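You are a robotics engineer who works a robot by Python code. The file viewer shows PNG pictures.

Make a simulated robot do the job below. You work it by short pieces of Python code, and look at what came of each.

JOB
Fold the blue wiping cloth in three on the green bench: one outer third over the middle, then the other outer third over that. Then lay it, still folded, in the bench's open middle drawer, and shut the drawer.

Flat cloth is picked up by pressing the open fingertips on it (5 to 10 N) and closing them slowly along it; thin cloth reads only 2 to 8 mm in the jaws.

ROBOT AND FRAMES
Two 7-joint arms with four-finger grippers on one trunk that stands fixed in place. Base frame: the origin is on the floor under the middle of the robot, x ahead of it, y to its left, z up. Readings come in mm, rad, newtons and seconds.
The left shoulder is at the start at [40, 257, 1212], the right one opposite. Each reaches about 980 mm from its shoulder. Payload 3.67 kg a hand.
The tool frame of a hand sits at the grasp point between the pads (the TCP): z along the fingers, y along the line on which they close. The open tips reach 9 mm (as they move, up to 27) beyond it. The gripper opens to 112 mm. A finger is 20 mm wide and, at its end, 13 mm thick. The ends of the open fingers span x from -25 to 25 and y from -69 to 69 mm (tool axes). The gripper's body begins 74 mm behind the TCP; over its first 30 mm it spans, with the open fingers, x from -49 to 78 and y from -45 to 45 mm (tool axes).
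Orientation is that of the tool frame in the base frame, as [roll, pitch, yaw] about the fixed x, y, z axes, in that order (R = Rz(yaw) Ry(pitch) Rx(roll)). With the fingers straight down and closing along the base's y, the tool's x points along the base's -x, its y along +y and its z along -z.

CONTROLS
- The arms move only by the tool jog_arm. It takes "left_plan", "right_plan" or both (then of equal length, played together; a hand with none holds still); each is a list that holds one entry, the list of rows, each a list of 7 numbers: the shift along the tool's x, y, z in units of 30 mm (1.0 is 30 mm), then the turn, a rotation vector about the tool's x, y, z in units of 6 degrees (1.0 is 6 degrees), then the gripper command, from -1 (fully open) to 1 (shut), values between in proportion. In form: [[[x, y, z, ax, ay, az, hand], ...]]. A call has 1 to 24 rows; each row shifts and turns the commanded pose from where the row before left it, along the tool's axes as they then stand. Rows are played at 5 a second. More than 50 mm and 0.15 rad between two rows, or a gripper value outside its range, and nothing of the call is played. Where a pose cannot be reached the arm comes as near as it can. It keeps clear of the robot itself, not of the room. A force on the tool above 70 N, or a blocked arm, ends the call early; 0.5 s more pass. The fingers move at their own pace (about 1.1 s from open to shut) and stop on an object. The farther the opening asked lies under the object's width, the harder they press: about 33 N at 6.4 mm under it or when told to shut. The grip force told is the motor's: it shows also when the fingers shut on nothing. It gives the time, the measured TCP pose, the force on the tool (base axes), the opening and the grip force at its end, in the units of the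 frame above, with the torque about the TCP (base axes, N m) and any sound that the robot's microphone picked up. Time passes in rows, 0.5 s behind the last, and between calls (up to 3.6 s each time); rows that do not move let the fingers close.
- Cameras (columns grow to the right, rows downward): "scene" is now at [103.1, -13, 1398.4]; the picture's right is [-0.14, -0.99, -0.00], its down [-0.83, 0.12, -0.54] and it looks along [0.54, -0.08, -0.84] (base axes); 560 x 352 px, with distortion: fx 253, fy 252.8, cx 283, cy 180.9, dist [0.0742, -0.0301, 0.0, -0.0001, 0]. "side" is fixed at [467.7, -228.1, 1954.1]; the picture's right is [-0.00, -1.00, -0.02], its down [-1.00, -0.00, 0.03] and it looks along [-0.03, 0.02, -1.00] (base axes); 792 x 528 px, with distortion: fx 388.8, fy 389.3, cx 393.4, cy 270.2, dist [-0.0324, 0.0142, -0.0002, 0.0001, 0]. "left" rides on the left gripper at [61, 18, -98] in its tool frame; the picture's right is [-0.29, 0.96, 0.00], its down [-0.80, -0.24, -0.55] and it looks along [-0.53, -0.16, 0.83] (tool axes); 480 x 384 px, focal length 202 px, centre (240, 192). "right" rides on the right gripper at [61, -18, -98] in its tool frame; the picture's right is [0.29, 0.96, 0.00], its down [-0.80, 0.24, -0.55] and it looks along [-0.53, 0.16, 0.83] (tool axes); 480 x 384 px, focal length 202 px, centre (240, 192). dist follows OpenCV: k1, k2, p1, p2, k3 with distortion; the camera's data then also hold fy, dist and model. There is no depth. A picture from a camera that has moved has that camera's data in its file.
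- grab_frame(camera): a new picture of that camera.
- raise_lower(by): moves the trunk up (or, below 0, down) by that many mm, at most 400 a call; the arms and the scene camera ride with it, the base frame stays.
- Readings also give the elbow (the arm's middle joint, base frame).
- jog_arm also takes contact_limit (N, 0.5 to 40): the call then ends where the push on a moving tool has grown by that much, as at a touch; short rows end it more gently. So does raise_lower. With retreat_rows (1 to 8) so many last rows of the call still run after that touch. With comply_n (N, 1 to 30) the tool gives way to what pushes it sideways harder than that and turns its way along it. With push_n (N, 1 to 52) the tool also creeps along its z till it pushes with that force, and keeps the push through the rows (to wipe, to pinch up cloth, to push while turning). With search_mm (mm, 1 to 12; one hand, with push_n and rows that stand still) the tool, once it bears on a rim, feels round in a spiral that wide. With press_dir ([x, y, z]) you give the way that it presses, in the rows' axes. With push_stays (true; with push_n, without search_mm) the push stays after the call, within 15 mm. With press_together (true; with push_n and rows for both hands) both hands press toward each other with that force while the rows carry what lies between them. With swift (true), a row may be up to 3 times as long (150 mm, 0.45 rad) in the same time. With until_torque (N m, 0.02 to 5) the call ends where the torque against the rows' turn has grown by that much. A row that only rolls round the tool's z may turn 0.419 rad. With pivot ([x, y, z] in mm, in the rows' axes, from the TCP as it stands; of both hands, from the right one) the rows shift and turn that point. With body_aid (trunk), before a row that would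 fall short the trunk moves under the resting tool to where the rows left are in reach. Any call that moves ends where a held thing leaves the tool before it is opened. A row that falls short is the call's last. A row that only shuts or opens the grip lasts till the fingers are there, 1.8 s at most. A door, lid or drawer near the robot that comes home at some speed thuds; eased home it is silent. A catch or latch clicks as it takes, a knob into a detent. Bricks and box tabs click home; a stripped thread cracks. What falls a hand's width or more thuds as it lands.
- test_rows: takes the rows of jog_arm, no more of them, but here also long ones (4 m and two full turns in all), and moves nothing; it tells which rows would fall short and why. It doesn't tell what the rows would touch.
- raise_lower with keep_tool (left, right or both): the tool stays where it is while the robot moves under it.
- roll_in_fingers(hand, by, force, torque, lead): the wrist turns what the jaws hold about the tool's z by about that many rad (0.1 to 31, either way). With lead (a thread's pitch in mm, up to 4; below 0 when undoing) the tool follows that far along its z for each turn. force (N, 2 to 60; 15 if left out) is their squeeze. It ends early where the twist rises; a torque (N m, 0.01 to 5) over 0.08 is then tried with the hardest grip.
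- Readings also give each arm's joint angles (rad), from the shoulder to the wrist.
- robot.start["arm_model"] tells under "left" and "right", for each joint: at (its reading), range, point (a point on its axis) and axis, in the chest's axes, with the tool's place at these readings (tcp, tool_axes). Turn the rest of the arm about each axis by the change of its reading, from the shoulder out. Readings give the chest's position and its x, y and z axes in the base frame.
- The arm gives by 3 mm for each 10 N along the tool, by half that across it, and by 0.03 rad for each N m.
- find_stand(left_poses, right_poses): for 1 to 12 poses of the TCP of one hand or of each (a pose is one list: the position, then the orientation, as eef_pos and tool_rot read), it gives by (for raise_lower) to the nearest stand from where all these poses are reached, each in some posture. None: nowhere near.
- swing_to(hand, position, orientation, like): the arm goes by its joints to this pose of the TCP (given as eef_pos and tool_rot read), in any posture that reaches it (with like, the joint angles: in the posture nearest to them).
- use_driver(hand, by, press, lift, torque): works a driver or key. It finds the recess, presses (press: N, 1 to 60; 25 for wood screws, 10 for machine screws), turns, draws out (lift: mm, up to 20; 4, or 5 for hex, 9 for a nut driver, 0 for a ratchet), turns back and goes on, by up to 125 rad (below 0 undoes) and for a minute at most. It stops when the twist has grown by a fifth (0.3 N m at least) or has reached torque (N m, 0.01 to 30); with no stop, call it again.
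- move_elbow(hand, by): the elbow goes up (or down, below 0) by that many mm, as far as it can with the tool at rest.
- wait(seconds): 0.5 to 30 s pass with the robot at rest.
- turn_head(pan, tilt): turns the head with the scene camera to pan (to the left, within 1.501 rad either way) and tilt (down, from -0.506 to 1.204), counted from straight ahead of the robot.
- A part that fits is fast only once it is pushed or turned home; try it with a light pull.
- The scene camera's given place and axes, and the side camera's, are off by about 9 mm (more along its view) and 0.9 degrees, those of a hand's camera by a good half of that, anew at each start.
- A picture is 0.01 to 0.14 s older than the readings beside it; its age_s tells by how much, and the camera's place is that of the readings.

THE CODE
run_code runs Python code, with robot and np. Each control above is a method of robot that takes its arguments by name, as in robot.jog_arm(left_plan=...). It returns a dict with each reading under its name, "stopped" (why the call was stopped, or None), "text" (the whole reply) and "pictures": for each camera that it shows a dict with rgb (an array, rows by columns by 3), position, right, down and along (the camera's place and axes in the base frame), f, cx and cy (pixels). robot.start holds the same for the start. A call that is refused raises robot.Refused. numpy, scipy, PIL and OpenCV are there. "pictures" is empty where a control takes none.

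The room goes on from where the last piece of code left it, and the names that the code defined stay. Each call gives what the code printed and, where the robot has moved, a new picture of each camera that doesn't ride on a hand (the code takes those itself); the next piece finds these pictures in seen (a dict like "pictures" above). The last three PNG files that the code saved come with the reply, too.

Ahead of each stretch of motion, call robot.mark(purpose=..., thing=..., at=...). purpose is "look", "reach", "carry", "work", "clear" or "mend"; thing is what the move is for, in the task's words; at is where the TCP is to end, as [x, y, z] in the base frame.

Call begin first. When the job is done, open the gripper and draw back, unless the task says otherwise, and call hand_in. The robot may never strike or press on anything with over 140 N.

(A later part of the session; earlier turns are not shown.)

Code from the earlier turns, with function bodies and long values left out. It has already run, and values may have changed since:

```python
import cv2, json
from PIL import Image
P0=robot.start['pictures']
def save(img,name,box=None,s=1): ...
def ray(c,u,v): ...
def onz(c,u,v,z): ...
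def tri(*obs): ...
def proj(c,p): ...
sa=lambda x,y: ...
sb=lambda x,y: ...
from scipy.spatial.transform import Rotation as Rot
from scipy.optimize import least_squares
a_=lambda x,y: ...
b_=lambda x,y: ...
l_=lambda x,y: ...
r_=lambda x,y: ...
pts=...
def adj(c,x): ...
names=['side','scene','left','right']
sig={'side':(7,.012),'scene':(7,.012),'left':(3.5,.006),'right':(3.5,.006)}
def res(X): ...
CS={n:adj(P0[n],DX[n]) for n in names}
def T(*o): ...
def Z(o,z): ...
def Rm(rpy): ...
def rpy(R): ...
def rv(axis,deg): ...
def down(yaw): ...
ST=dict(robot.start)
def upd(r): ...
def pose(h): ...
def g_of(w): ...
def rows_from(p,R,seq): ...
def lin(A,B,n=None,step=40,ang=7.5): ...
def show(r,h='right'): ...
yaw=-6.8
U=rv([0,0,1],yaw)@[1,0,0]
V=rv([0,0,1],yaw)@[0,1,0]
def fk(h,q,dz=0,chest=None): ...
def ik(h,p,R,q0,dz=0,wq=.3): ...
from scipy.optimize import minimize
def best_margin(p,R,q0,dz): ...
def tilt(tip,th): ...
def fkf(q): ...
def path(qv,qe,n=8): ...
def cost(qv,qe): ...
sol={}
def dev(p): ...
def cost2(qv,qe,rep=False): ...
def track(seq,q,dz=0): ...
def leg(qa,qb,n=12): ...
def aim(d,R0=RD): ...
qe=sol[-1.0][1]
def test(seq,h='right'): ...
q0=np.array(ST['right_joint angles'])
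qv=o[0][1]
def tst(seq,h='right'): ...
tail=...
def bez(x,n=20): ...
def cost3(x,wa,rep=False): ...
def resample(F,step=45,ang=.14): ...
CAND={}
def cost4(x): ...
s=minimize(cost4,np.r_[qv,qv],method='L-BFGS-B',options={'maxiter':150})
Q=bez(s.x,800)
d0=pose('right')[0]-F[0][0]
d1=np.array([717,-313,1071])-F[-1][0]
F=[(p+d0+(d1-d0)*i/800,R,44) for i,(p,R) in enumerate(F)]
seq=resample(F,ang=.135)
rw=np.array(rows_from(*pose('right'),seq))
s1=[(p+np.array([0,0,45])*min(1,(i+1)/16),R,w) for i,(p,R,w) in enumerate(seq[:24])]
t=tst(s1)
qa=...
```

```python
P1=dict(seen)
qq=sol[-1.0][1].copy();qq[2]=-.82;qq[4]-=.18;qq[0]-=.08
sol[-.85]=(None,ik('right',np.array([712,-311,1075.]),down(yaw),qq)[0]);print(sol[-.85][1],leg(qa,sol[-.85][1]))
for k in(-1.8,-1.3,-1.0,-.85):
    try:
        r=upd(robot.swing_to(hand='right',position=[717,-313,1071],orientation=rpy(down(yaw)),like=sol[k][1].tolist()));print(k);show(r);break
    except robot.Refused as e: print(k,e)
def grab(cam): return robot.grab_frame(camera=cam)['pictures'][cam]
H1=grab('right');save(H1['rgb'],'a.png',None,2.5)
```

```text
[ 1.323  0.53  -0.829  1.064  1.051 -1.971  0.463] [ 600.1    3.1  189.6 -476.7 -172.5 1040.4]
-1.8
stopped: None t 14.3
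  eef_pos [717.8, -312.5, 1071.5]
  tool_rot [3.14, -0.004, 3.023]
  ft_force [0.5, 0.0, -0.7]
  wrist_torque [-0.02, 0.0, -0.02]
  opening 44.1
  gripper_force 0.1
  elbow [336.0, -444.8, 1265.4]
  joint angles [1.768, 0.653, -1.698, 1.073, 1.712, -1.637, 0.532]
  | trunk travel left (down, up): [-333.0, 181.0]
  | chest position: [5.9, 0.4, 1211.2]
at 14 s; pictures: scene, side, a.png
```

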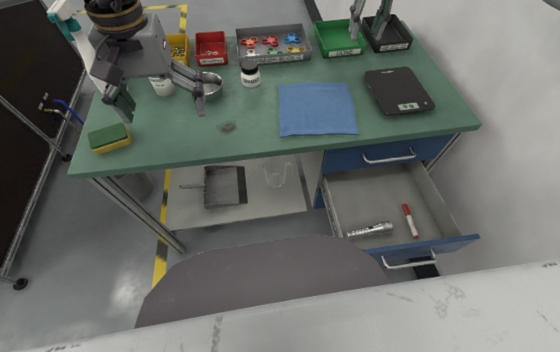

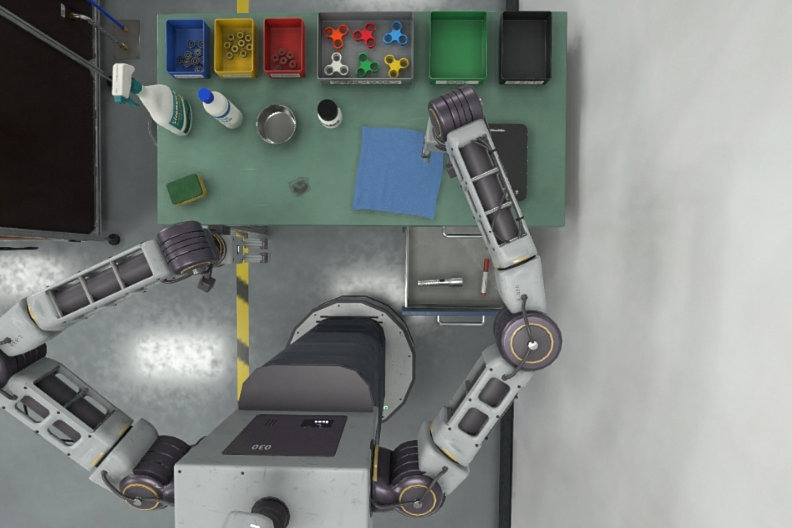

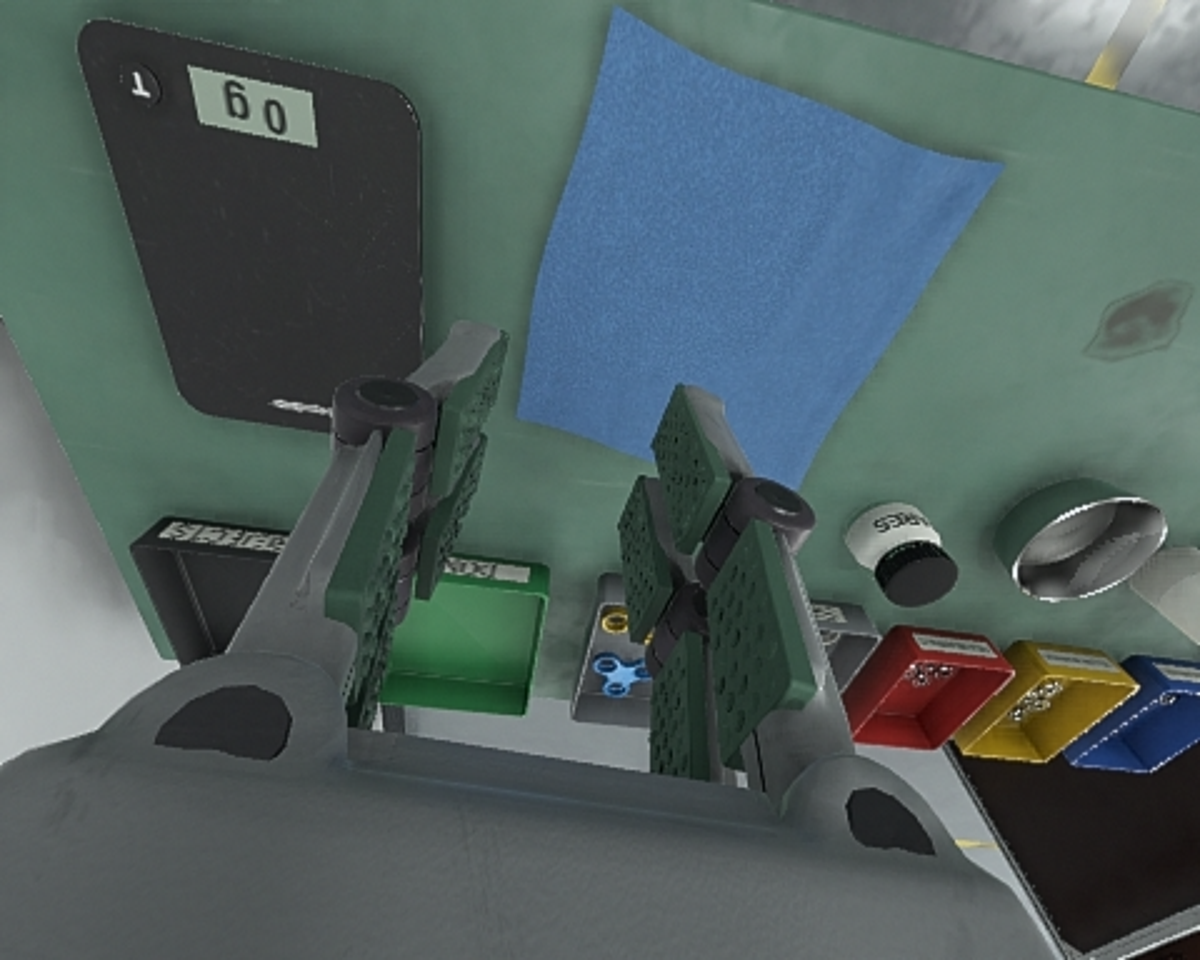

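```python
P2=dict(seen)
h=lambda H,x,y,s=2.5:(H,x/s-.5,y/s-.5)
cs=lambda o:(CS[o[0]],o[1],o[2])
print(tri(h(H1,1004,164),cs(a_(92,439)),cs(b_(161,349)),cs(l_(656,409))))
print(tri(h(H1,517,416),cs(a_(458,143)),cs(l_(459,648)),cs(r_(676,724))))
print([onz(*h(H1,*u),822).round(1) for u in((616,5),(1004,164),(517,416),(545,250))])
robot.mark(purpose='reach',thing='right edge of the blue wiping cloth',at=[717,-313,891])
r=upd(robot.raise_lower(by=-180));show(r)
H2=grab('right');save(H2['rgb'],'a.png',None,2.5)
```

```text
(array([622.2, -83.6, 816.4]), [3.0, 1.9, 2.4, 1.6])
(array([ 834.5, -350.8,  822.1]), [5.7, 1.9, 2.3, 2.1])
[array([ 595.1, -326.5,  822. ]), array([622.5, -91. , 822. ]), array([ 834. , -356.5,  822. ]), array([ 715. , -348.8,  822. ])]
stopped: None t 17.1
  eef_pos [717.2, -312.9, 894.6]
  tool_rot [3.14, -0.002, 3.023]
  ft_force [-0.3, 0.2, 0.1]
  wrist_torque [0.01, 0.01, -0.03]
  opening 44.1
  gripper_force 0.1
  elbow [332.9, -445.9, 1091.0]
  joint angles [1.784, 0.651, -1.724, 1.072, 1.731, -1.627, 0.531]
  | trunk travel left (down, up): [-153.0, 361.0]
  | chest position: [5.4, 0.3, 1031.4]
at 17 s; pictures: scene, side, a.png
```

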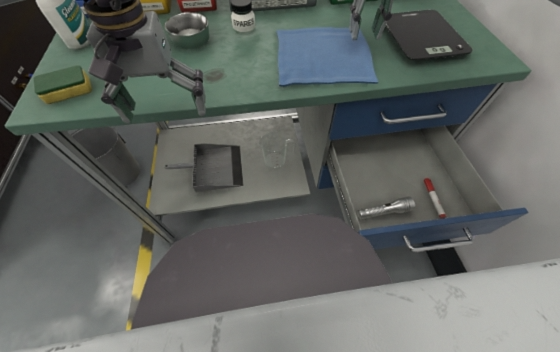

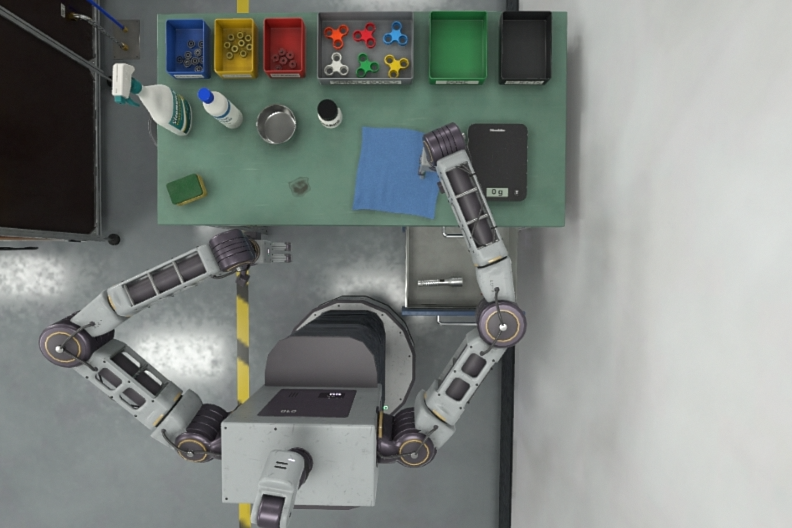

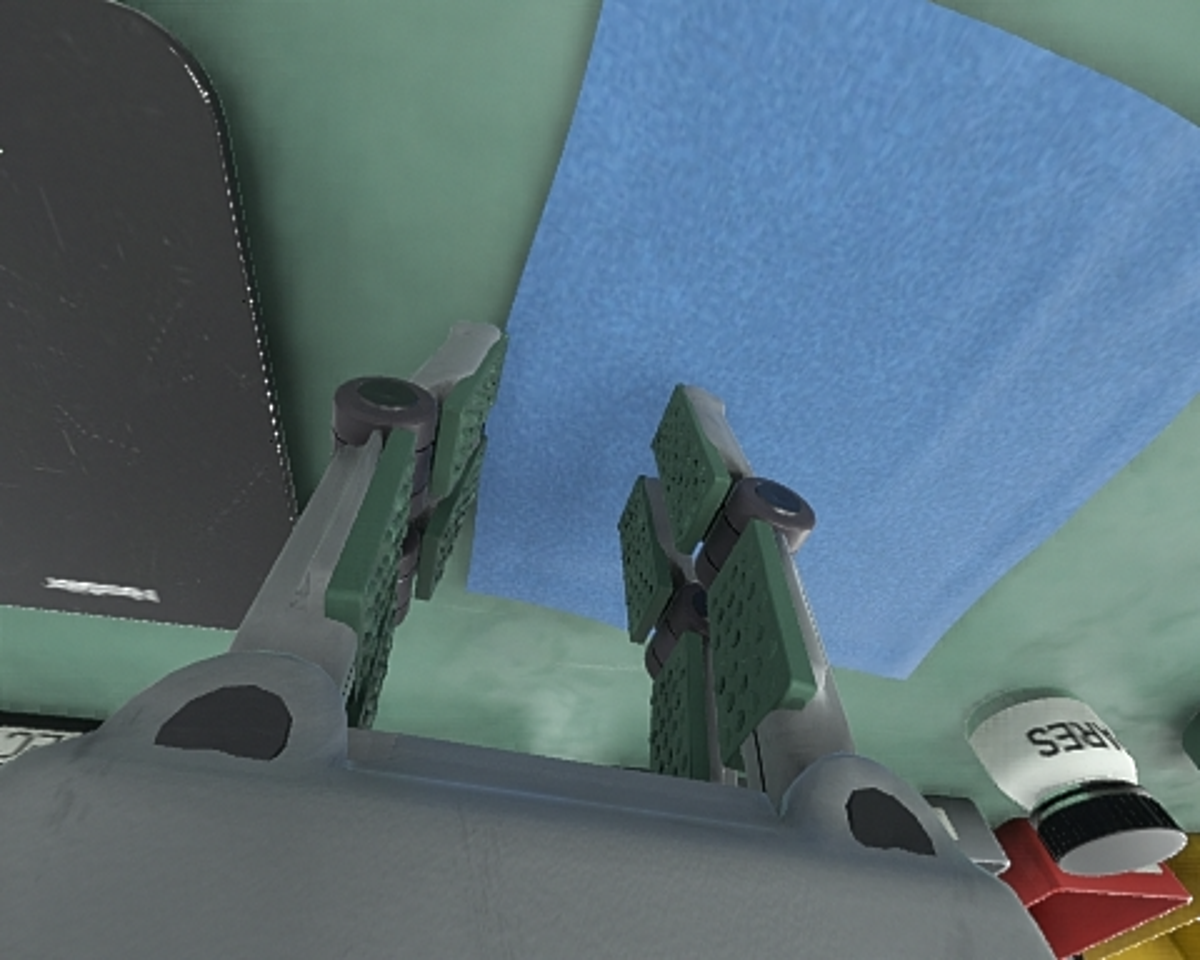

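```python
def frame(c):
    M=np.stack([c['right'],c['down'],c['along']],1).astype(float);u,_,vt=np.linalg.svd(M);return u@vt
def adjl(c,x):
    M=frame(c);c=dict(c);c['position']=np.array(c['position'])+M@x[:3];M=M@Rot.from_rotvec(x[3:]).as_matrix()
    c['right'],c['down'],c['along']=M.T;return c
p,R=pose('right');CT=dict(H2);CT['position']=R.T@(np.array(H2['position'])-p)
for k in('right','down','along'):CT[k]=R.T@np.array(H2[k])
print(CT['position'])
tips112=[((25,-56.1),(331,308)),((5,-56.1),(334,395)),((-5,-56.1),(331,432)),((-25,-56.1),(332,497)),((25,56.1),(819,450)),((5,56.1),(778,513)),((-5,56.1),(767,543)),((-25,56.1),(729,590))]
tips44=[((25,-22),(508,334)),((-5,-22),(486,436)),((25,22),(678,385)),((5,22),(651,447)),((-5,22),(639,477)),((-25,22),(618,525))]
PICS={'side':P0['side'],'scene':P0['scene'],'left':P0['left'],'right':P0['right'],'right1':H1,'right2':H2}
r1=lambda x,y:('right1',x/2.5-.5,y/2.5-.5);r2=lambda x,y:('right2',x/2.5-.5,y/2.5-.5)
pts2={k:list(v) for k,v in pts.items()}
pts2['FR']+=[r1(517,416),r2(468,589)];pts2['FL']+=[r2(907,679)];pts2['NL']+=[r1(1004,164)];pts2['NR']=[r1(616,5),a_(414,477)];pts2['scale0']+=[r1(275,115)]
pts2['scale0'][1]=r_(599,616)
def res(X):
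    D={n:X[6*i:6*i+6] for i,n in enumerate(names)};cs={n:adjl(c,D[n.rstrip('12')]) for n,c in PICS.items()};r=[]
    for i,n in enumerate(names): r+=list(X[6*i:6*i+3]/sig[n][0])+list(X[6*i+3:6*i+6]/sig[n][1])
    for j,o in enumerate(pts2.values()):
        for n,u,v in o: r+=list((proj(cs[n],X[26+3*j:29+3*j])[0]-[u,v])/.6)
    ct=adjl(CT,D['right'])
    for tp,z in((tips112,X[24]),(tips44,X[25])):
        for (x,y),(u,v) in tp: r+=list((proj(ct,[x,y,z])[0]-[u/2.5-.5,v/2.5-.5])/1.5)
    r.append((X[24]-9)/1.5)
    return np.array(r)
X0=np.concatenate([np.zeros(24),[9,25]]+[tri(*[(PICS[n],u,v) for n,u,v in o])[0] for o in pts2.values()])
s=least_squares(res,X0,x_scale='jac',loss='soft_l1');print(s.cost,s.x[24:26])
DL={n:s.x[6*i:6*i+6] for i,n in enumerate(names)};print(DL)
for j,k in enumerate(pts2): print(k,s.x[26+3*j:29+3*j].round(1))
def grab(cam): return adjl(robot.grab_frame(camera=cam)['pictures'][cam],DL[cam])
def top(c,z,name=None,x0=560,x1=900,y0=-400,y1=-40,s=3):
    xs=x1-(np.arange(int((x1-x0)*s))+.5)/s;ys=y1-(np.arange(int((y1-y0)*s))+.5)/s
    X,Y=np.meshgrid(xs,ys,indexing='ij');Pw=np.stack([X,Y,np.full_like(X,z)],-1)-c['position'];q=Pw@frame(c)
    a=q[...,0]/q[...,2];b=q[...,1]/q[...,2];d=c.get('dist',np.zeros(5));r2=a*a+b*b;k=1+d[0]*r2+d[1]*r2**2
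    im=cv2.remap(c['rgb'],(a*k*c['f']+c['cx']).astype('f4'),(b*k*c.get('fy',c['f'])+c['cy']).astype('f4'),cv2.INTER_CUBIC)
    o=im.copy()
    for x in range(int(np.ceil(x0/20))*20,x1,20): cv2.line(o,(0,int((x1-x)*s)),(9999,int((x1-x)*s)),(255,255,255),1)
    for y in range(int(np.ceil(y0/20))*20,y1,20): cv2.line(o,(int((y1-y)*s),0),(int((y1-y)*s),9999),(255,255,255),1)
    im=cv2.addWeighted(im,.85,o,.15,0)
    for x in range(int(np.ceil(x0/40))*40,x1,40): cv2.putText(im,str(x),(2,int((x1-x)*s)),0,.5,(255,255,0),1)
    for y in range(int(np.ceil(y0/40))*40,y1,40): cv2.putText(im,str(y),(int((y1-y)*s),14),0,.5,(255,255,0),1)
    if name: Image.fromarray(im).save(name)
    return im
top(adjl(H1,DL['right']),822,'a.png');top(adjl(H2,DL['right']),822,'b.png');
```

```text
[ 61.343 -19.116 -96.808]
20.15285447249214 [ 8.512 25.092]
{'side': array([-2.264, -1.756,  3.279, -0.   ,  0.   , -0.009]), 'scene': array([ 2.115,  5.497, -1.958, -0.007,  0.004,  0.008]), 'left': array([-4.564,  1.62 ,  9.312, -0.005,  0.004, -0.005]), 'right': array([ 7.873, -2.859, -2.194,  0.003,  0.01 , -0.004])}
FL [ 853.3 -111.   825. ]
NL [614.3 -83.5 825.2]
FR [ 828.3 -346.2  822.9]
mk_far [ 476.9 -542.   514.3]
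mk_near [ 346.9 -530.9  512.7]
benchNR [ 574.2 -698.3  815.9]
hl [ 247.9 -361.4  582. ]
hr [ 249.4 -513.9  581.9]
thl [ 548.8 -361.8  730.9]
thr [ 549.6 -516.5  729.1]
torch_tail [ 386.1 -287.1  529.2]
torch_head [ 393.8 -455.   534.6]
scale0 [ 667.  -487.1  837.7]
NR [ 588.8 -318.   822.5]
at 17 s; pictures: a.png, b.png
```

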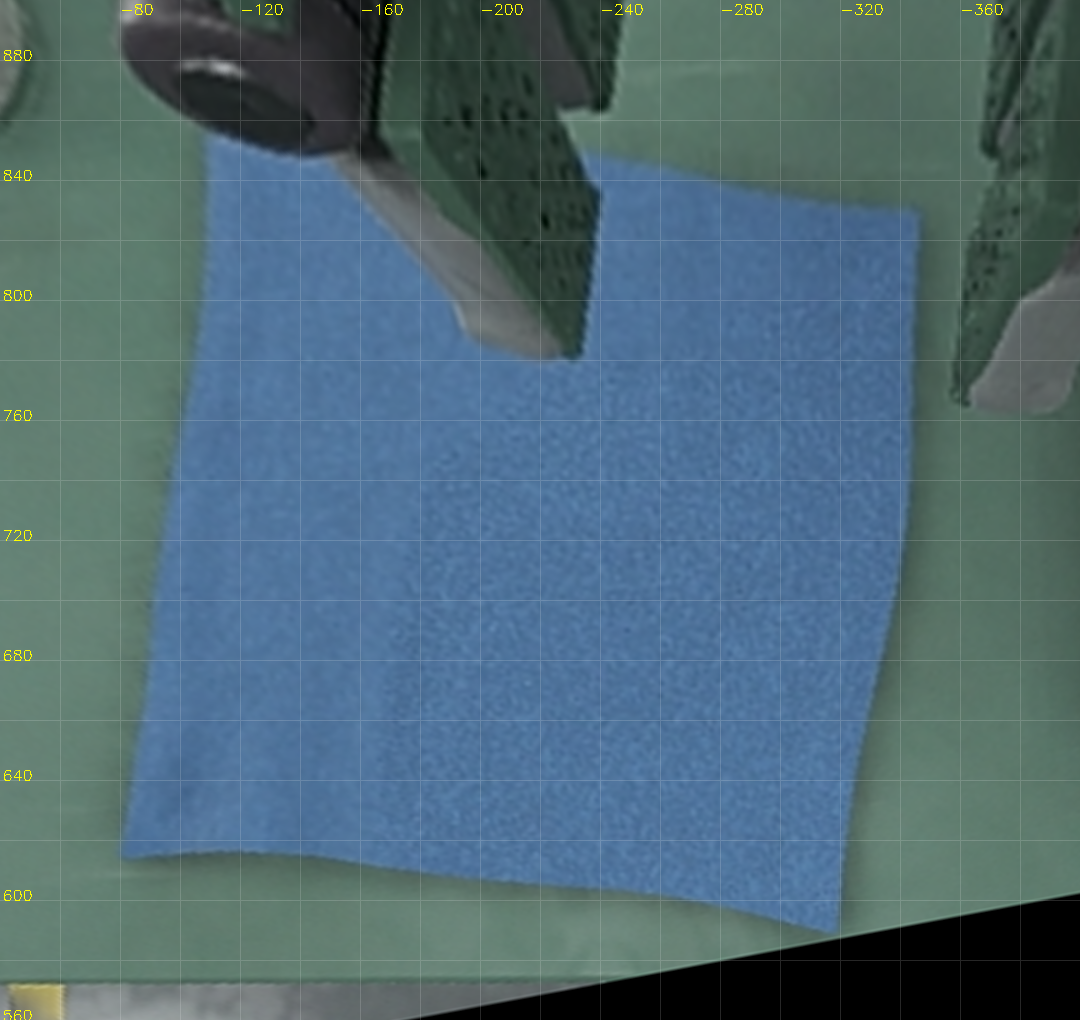

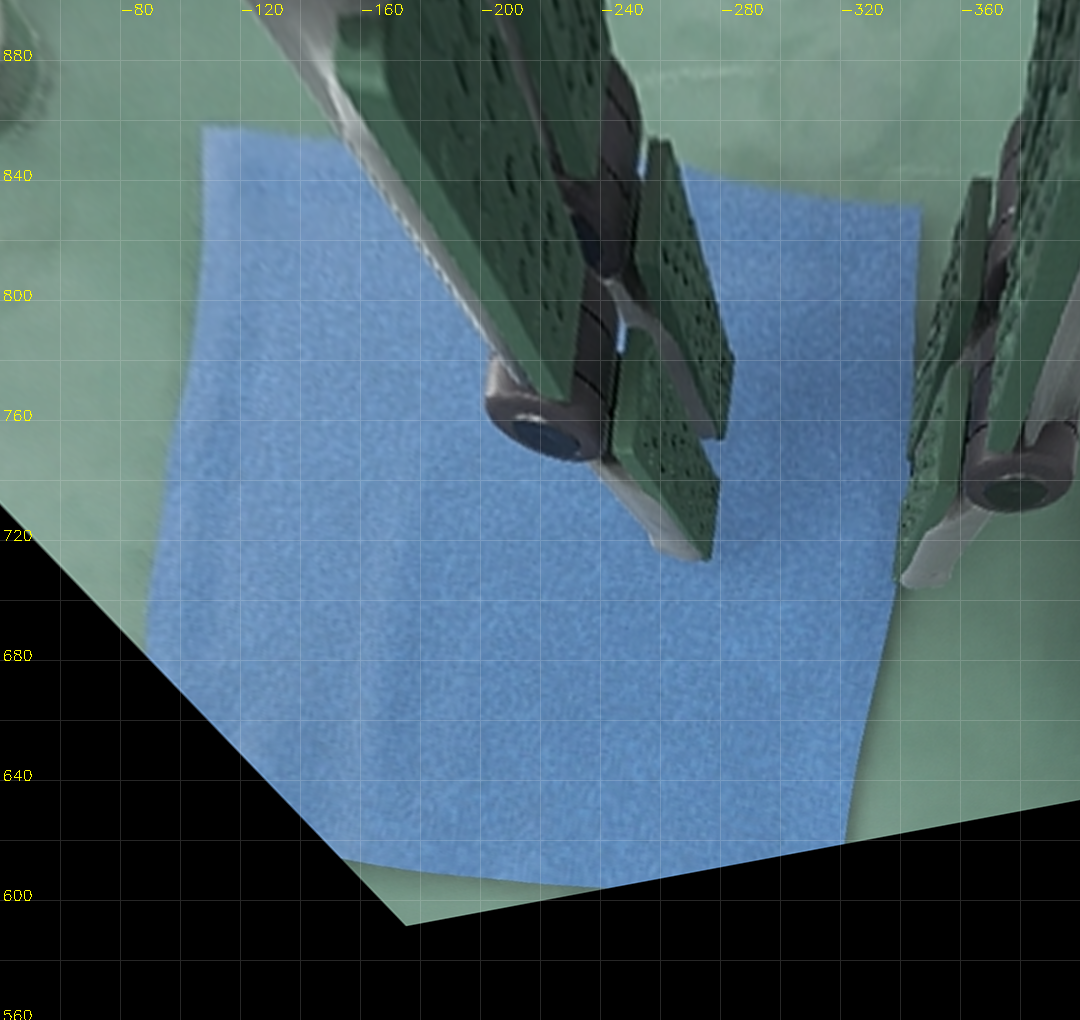

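```python
def go(seq,h='right',**kw):
    r=upd(robot.jog_arm(**{h+'_plan':[rows_from(*pose(h),seq)]},**kw));show(r,h);return r
def still(ws,h='right',**kw):
    r=upd(robot.jog_arm(**{h+'_plan':[[[0,0,0,0,0,0,g_of(w)] for w in ws]]},**kw));show(r,h);return r
print(tst([([712,-309,848],down(yaw),44),(*tilt([716,-275,875],-20),0),(*tilt([722,-228,845],-55),0)]))
robot.mark(purpose='reach',thing='right edge of the blue wiping cloth',at=[712,-309,847])
go(lin((*pose('right'),44),([712,-309,853],down(yaw),44),n=4))
H3=grab('right');top(H3,822,'b.png')
still([44]*6+[40,36,32,28],push_n=7)
H4=grab('right');save(H4['rgb'],'a.png',None,2.5)
```

```text
every row is in reach
stopped: None t 18.2
  eef_pos [710.9, -309.1, 851.6]
  tool_rot [3.14, -0.002, 3.023]
  ft_force [0.4, -1.0, 1.2]
  wrist_torque [0.0, -0.03, 0.0]
  opening 44.1
  gripper_force 0.0
  elbow [331.2, -452.4, 1072.6]
  joint angles [1.724, 0.677, -1.723, 1.129, 1.702, -1.567, 0.56]
  | right joints allow a turn about the tool's z of: [2.443, -3.491]
  | trunk travel left (down, up): [-153.0, 361.0]
  | chest position: [5.6, 0.3, 1031.4]
stopped: None t 21.2
  eef_pos [711.0, -308.1, 850.3]
  tool_rot [3.14, 0.005, 3.026]
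  ft_force [0.5, 1.4, 6.4]
  wrist_torque [0.07, 0.04, 0.03]
  opening 27.4
  gripper_force 0.2
  elbow [329.0, -455.0, 1072.8]
  joint angles [1.723, 0.677, -1.721, 1.133, 1.696, -1.564, 0.562]
  | right joints allow a turn about the tool's z of: [2.443, -3.491]
  | trunk travel left (down, up): [-153.0, 361.0]
  | chest position: [5.0, 0.7, 1031.4]
at 21 s; pictures: scene, side, b.png, a.png
```

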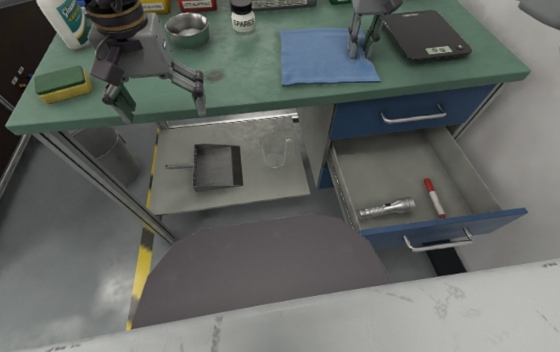

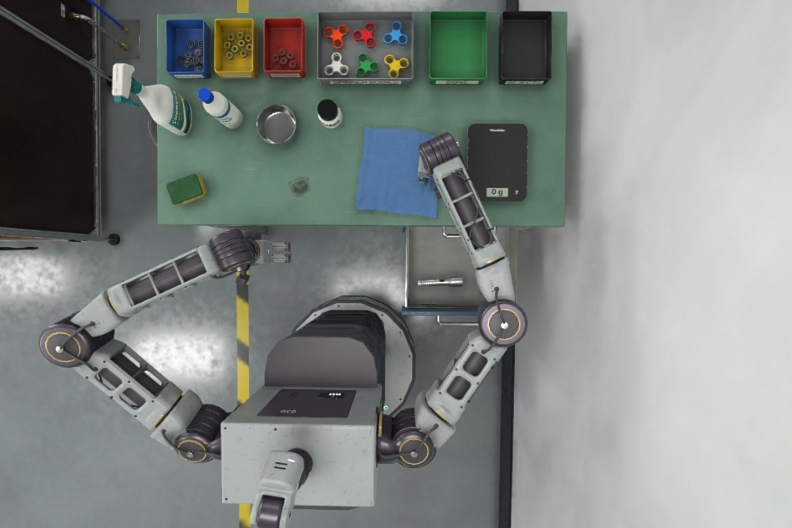

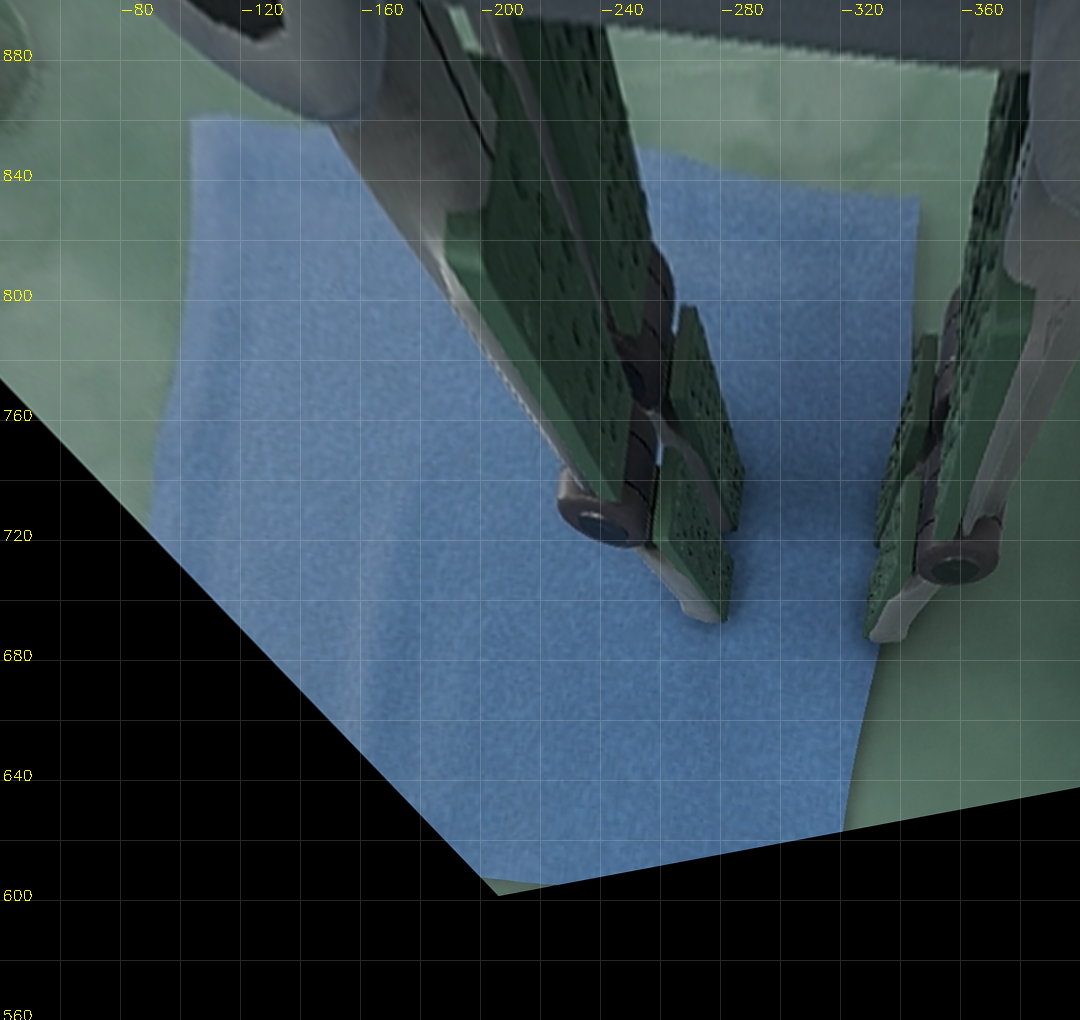

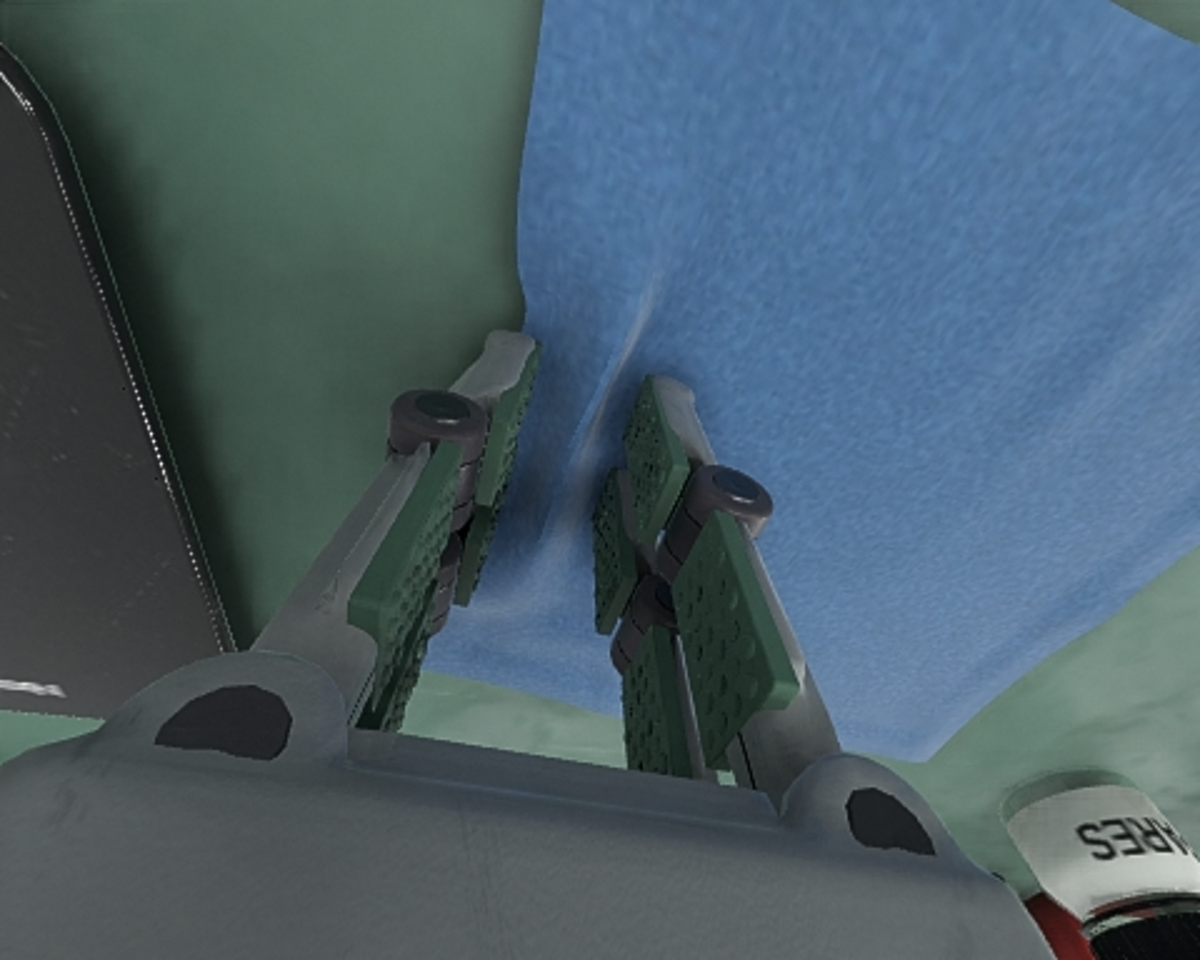

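```python
still([24,20,16,12,8,4,0,0,0],push_n=7)
H5=grab('right');save(H5['rgb'],'a.png',None,2.5)
def views(z=825):
    global Hc,Sc,Cc
    Hc,Sc,Cc=grab('right'),grab('side'),grab('scene')
    save(Hc['rgb'],'a.png',None,2.5);top(Sc,z,'b.png',s=2.5);save(Cc['rgb'],'c.png',(255,0,415,110),7)
views()
```

```text
stopped: None t 24.4
  eef_pos [710.9, -308.8, 850.1]
  tool_rot [3.137, 0.0, 3.027]
  ft_force [-0.9, 1.6, 7.7]
  wrist_torque [0.07, 0.06, -0.02]
  opening 6.7
  gripper_force 19.2
  elbow [332.4, -451.8, 1071.2]
  joint angles [1.717, 0.675, -1.716, 1.126, 1.698, -1.566, 0.559]
  | right joints allow a turn about the tool's z of: [2.443, -3.491]
  | trunk travel left (down, up): [-153.0, 361.0]
  | chest position: [4.9, 0.7, 1031.4]
at 24 s; pictures: scene, side, a.png, b.png, c.png
```

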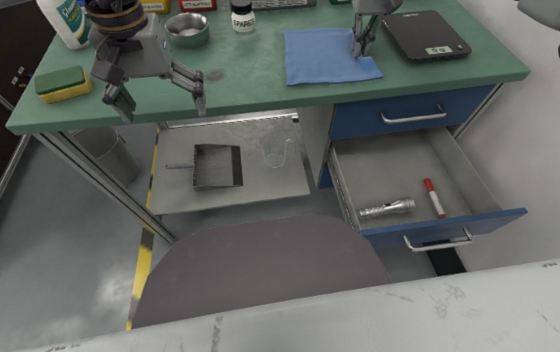

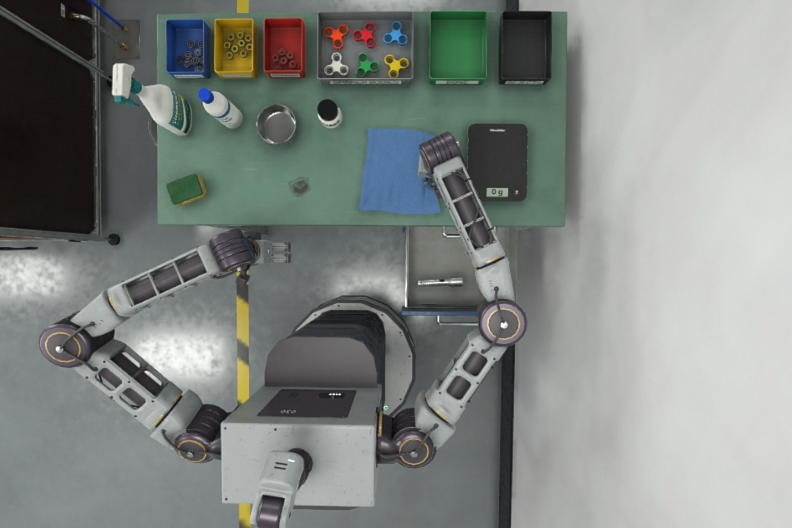

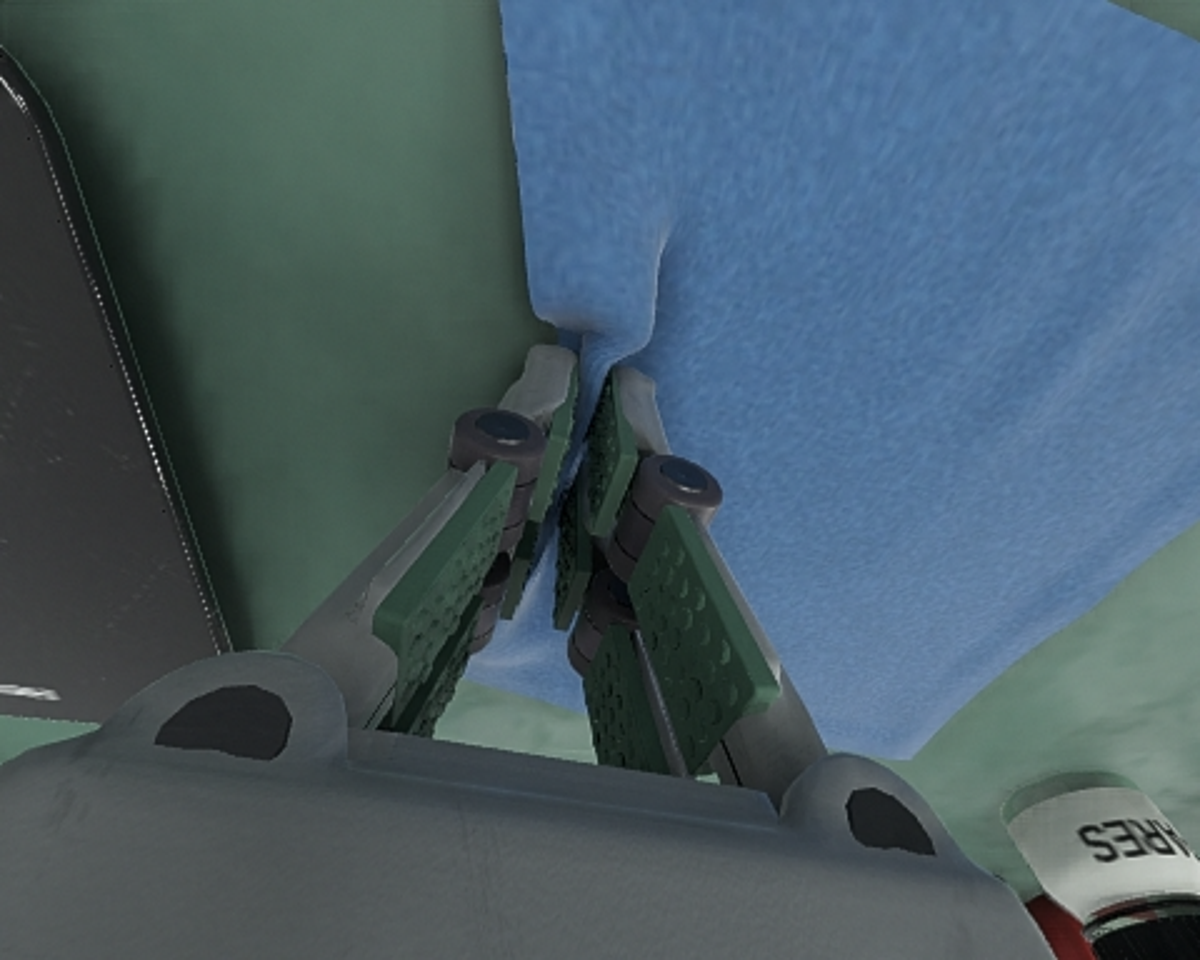

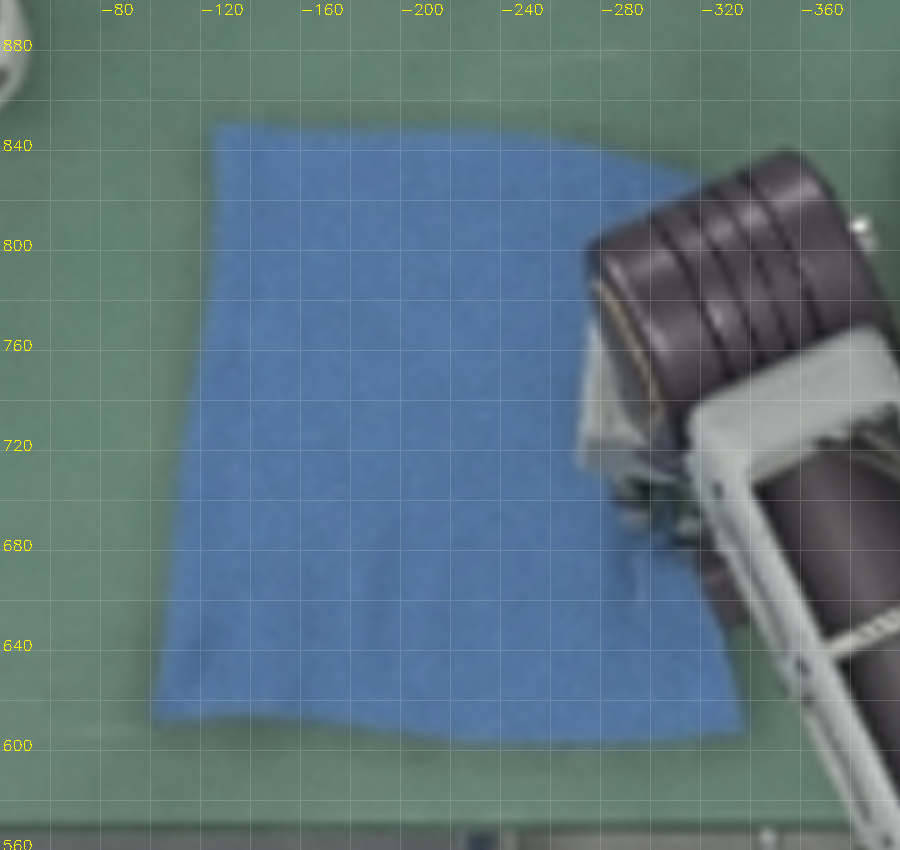

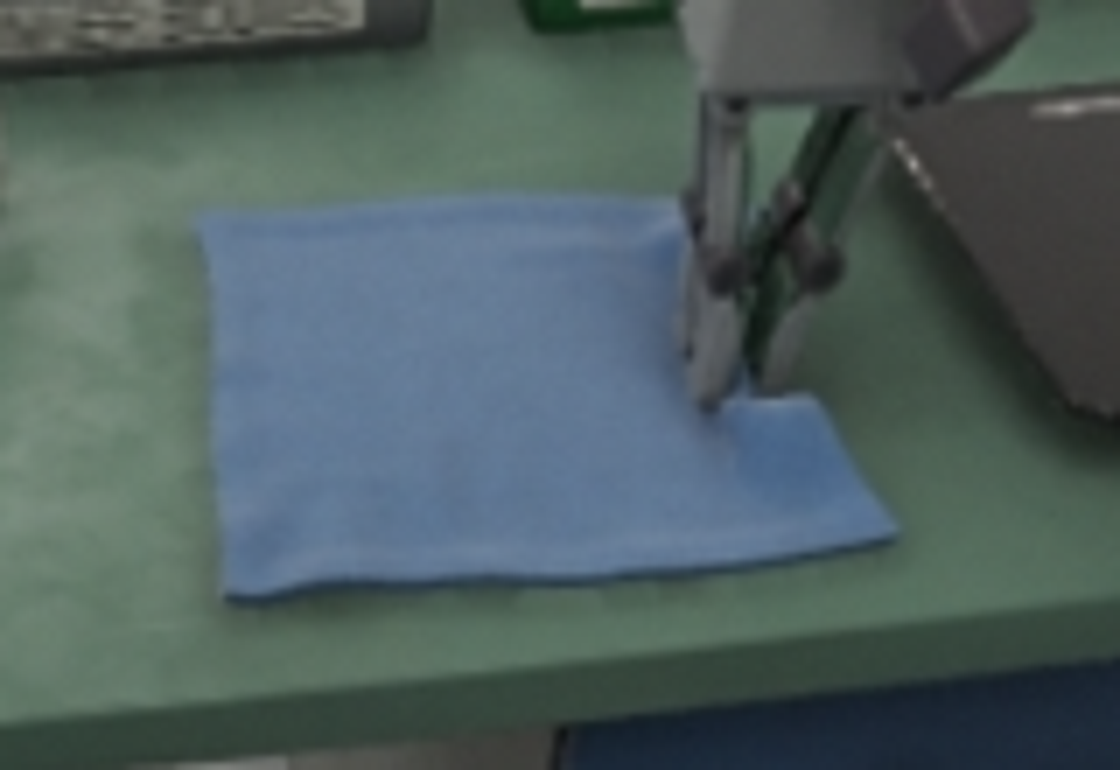

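```python
ZB=824.
def tp(u,v,hh,th,w=0):
    R=rv(U,th)@down(yaw);return (U*u+V*v+np.array([0,0,ZB+hh])-26*R[:,2],R,w)
def where():
    p,R=pose('right');t=p+26*R[:,2];return np.array([t@U,t@V,t[2]-ZB,np.degrees(np.arctan2(R[:,2]@V,-R[2,2]))])
from scipy.interpolate import PchipInterpolator
def curve(keys,n):
    K=np.array([np.r_[where(),keys[0][4] if len(keys[0])==5 else 0]]+[list(k)+[0]*(5-len(k)) for k in keys],float)
    d=np.r_[0,np.cumsum(np.linalg.norm(np.diff(K[:,:4],axis=0),axis=1)+1e-3)]
    return [tp(*k) for k in PchipInterpolator(d,K)(d[-1]*np.arange(1,n+1)/n)]
w0=where();print(w0);u0=w0[0]
robot.mark(purpose='work',thing='right third of the blue wiping cloth, folded over the middle',at=tp(u0,-158,18,-55)[0].tolist())
go(curve([(u0,-212,28,-10),(u0,-180,62,-35)],10));print(where())
views()
```

```text
[ 742.462 -222.335    0.1      0.263]
stopped: None t 27.6
  eef_pos [718.7, -252.4, 901.3]
  tool_rot [-2.522, 0.0, 3.018]
  ft_force [-0.4, -0.2, -0.5]
  wrist_torque [0.09, -0.03, 0.0]
  opening 5.0
  gripper_force 33.0
  elbow [378.4, -318.2, 1107.3]
  joint angles [1.817, 0.265, -1.929, 0.908, 1.454, -1.888, 0.651]
  | right joints allow a turn about the tool's z of: [2.269, -3.491]
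  | trunk travel left (down, up): [-153.0, 361.0]
  | chest position: [6.4, 1.0, 1031.1]
[ 743.455 -180.626   56.133  -35.5  ]
at 28 s; pictures: scene, side, a.png, b.png, c.png
```

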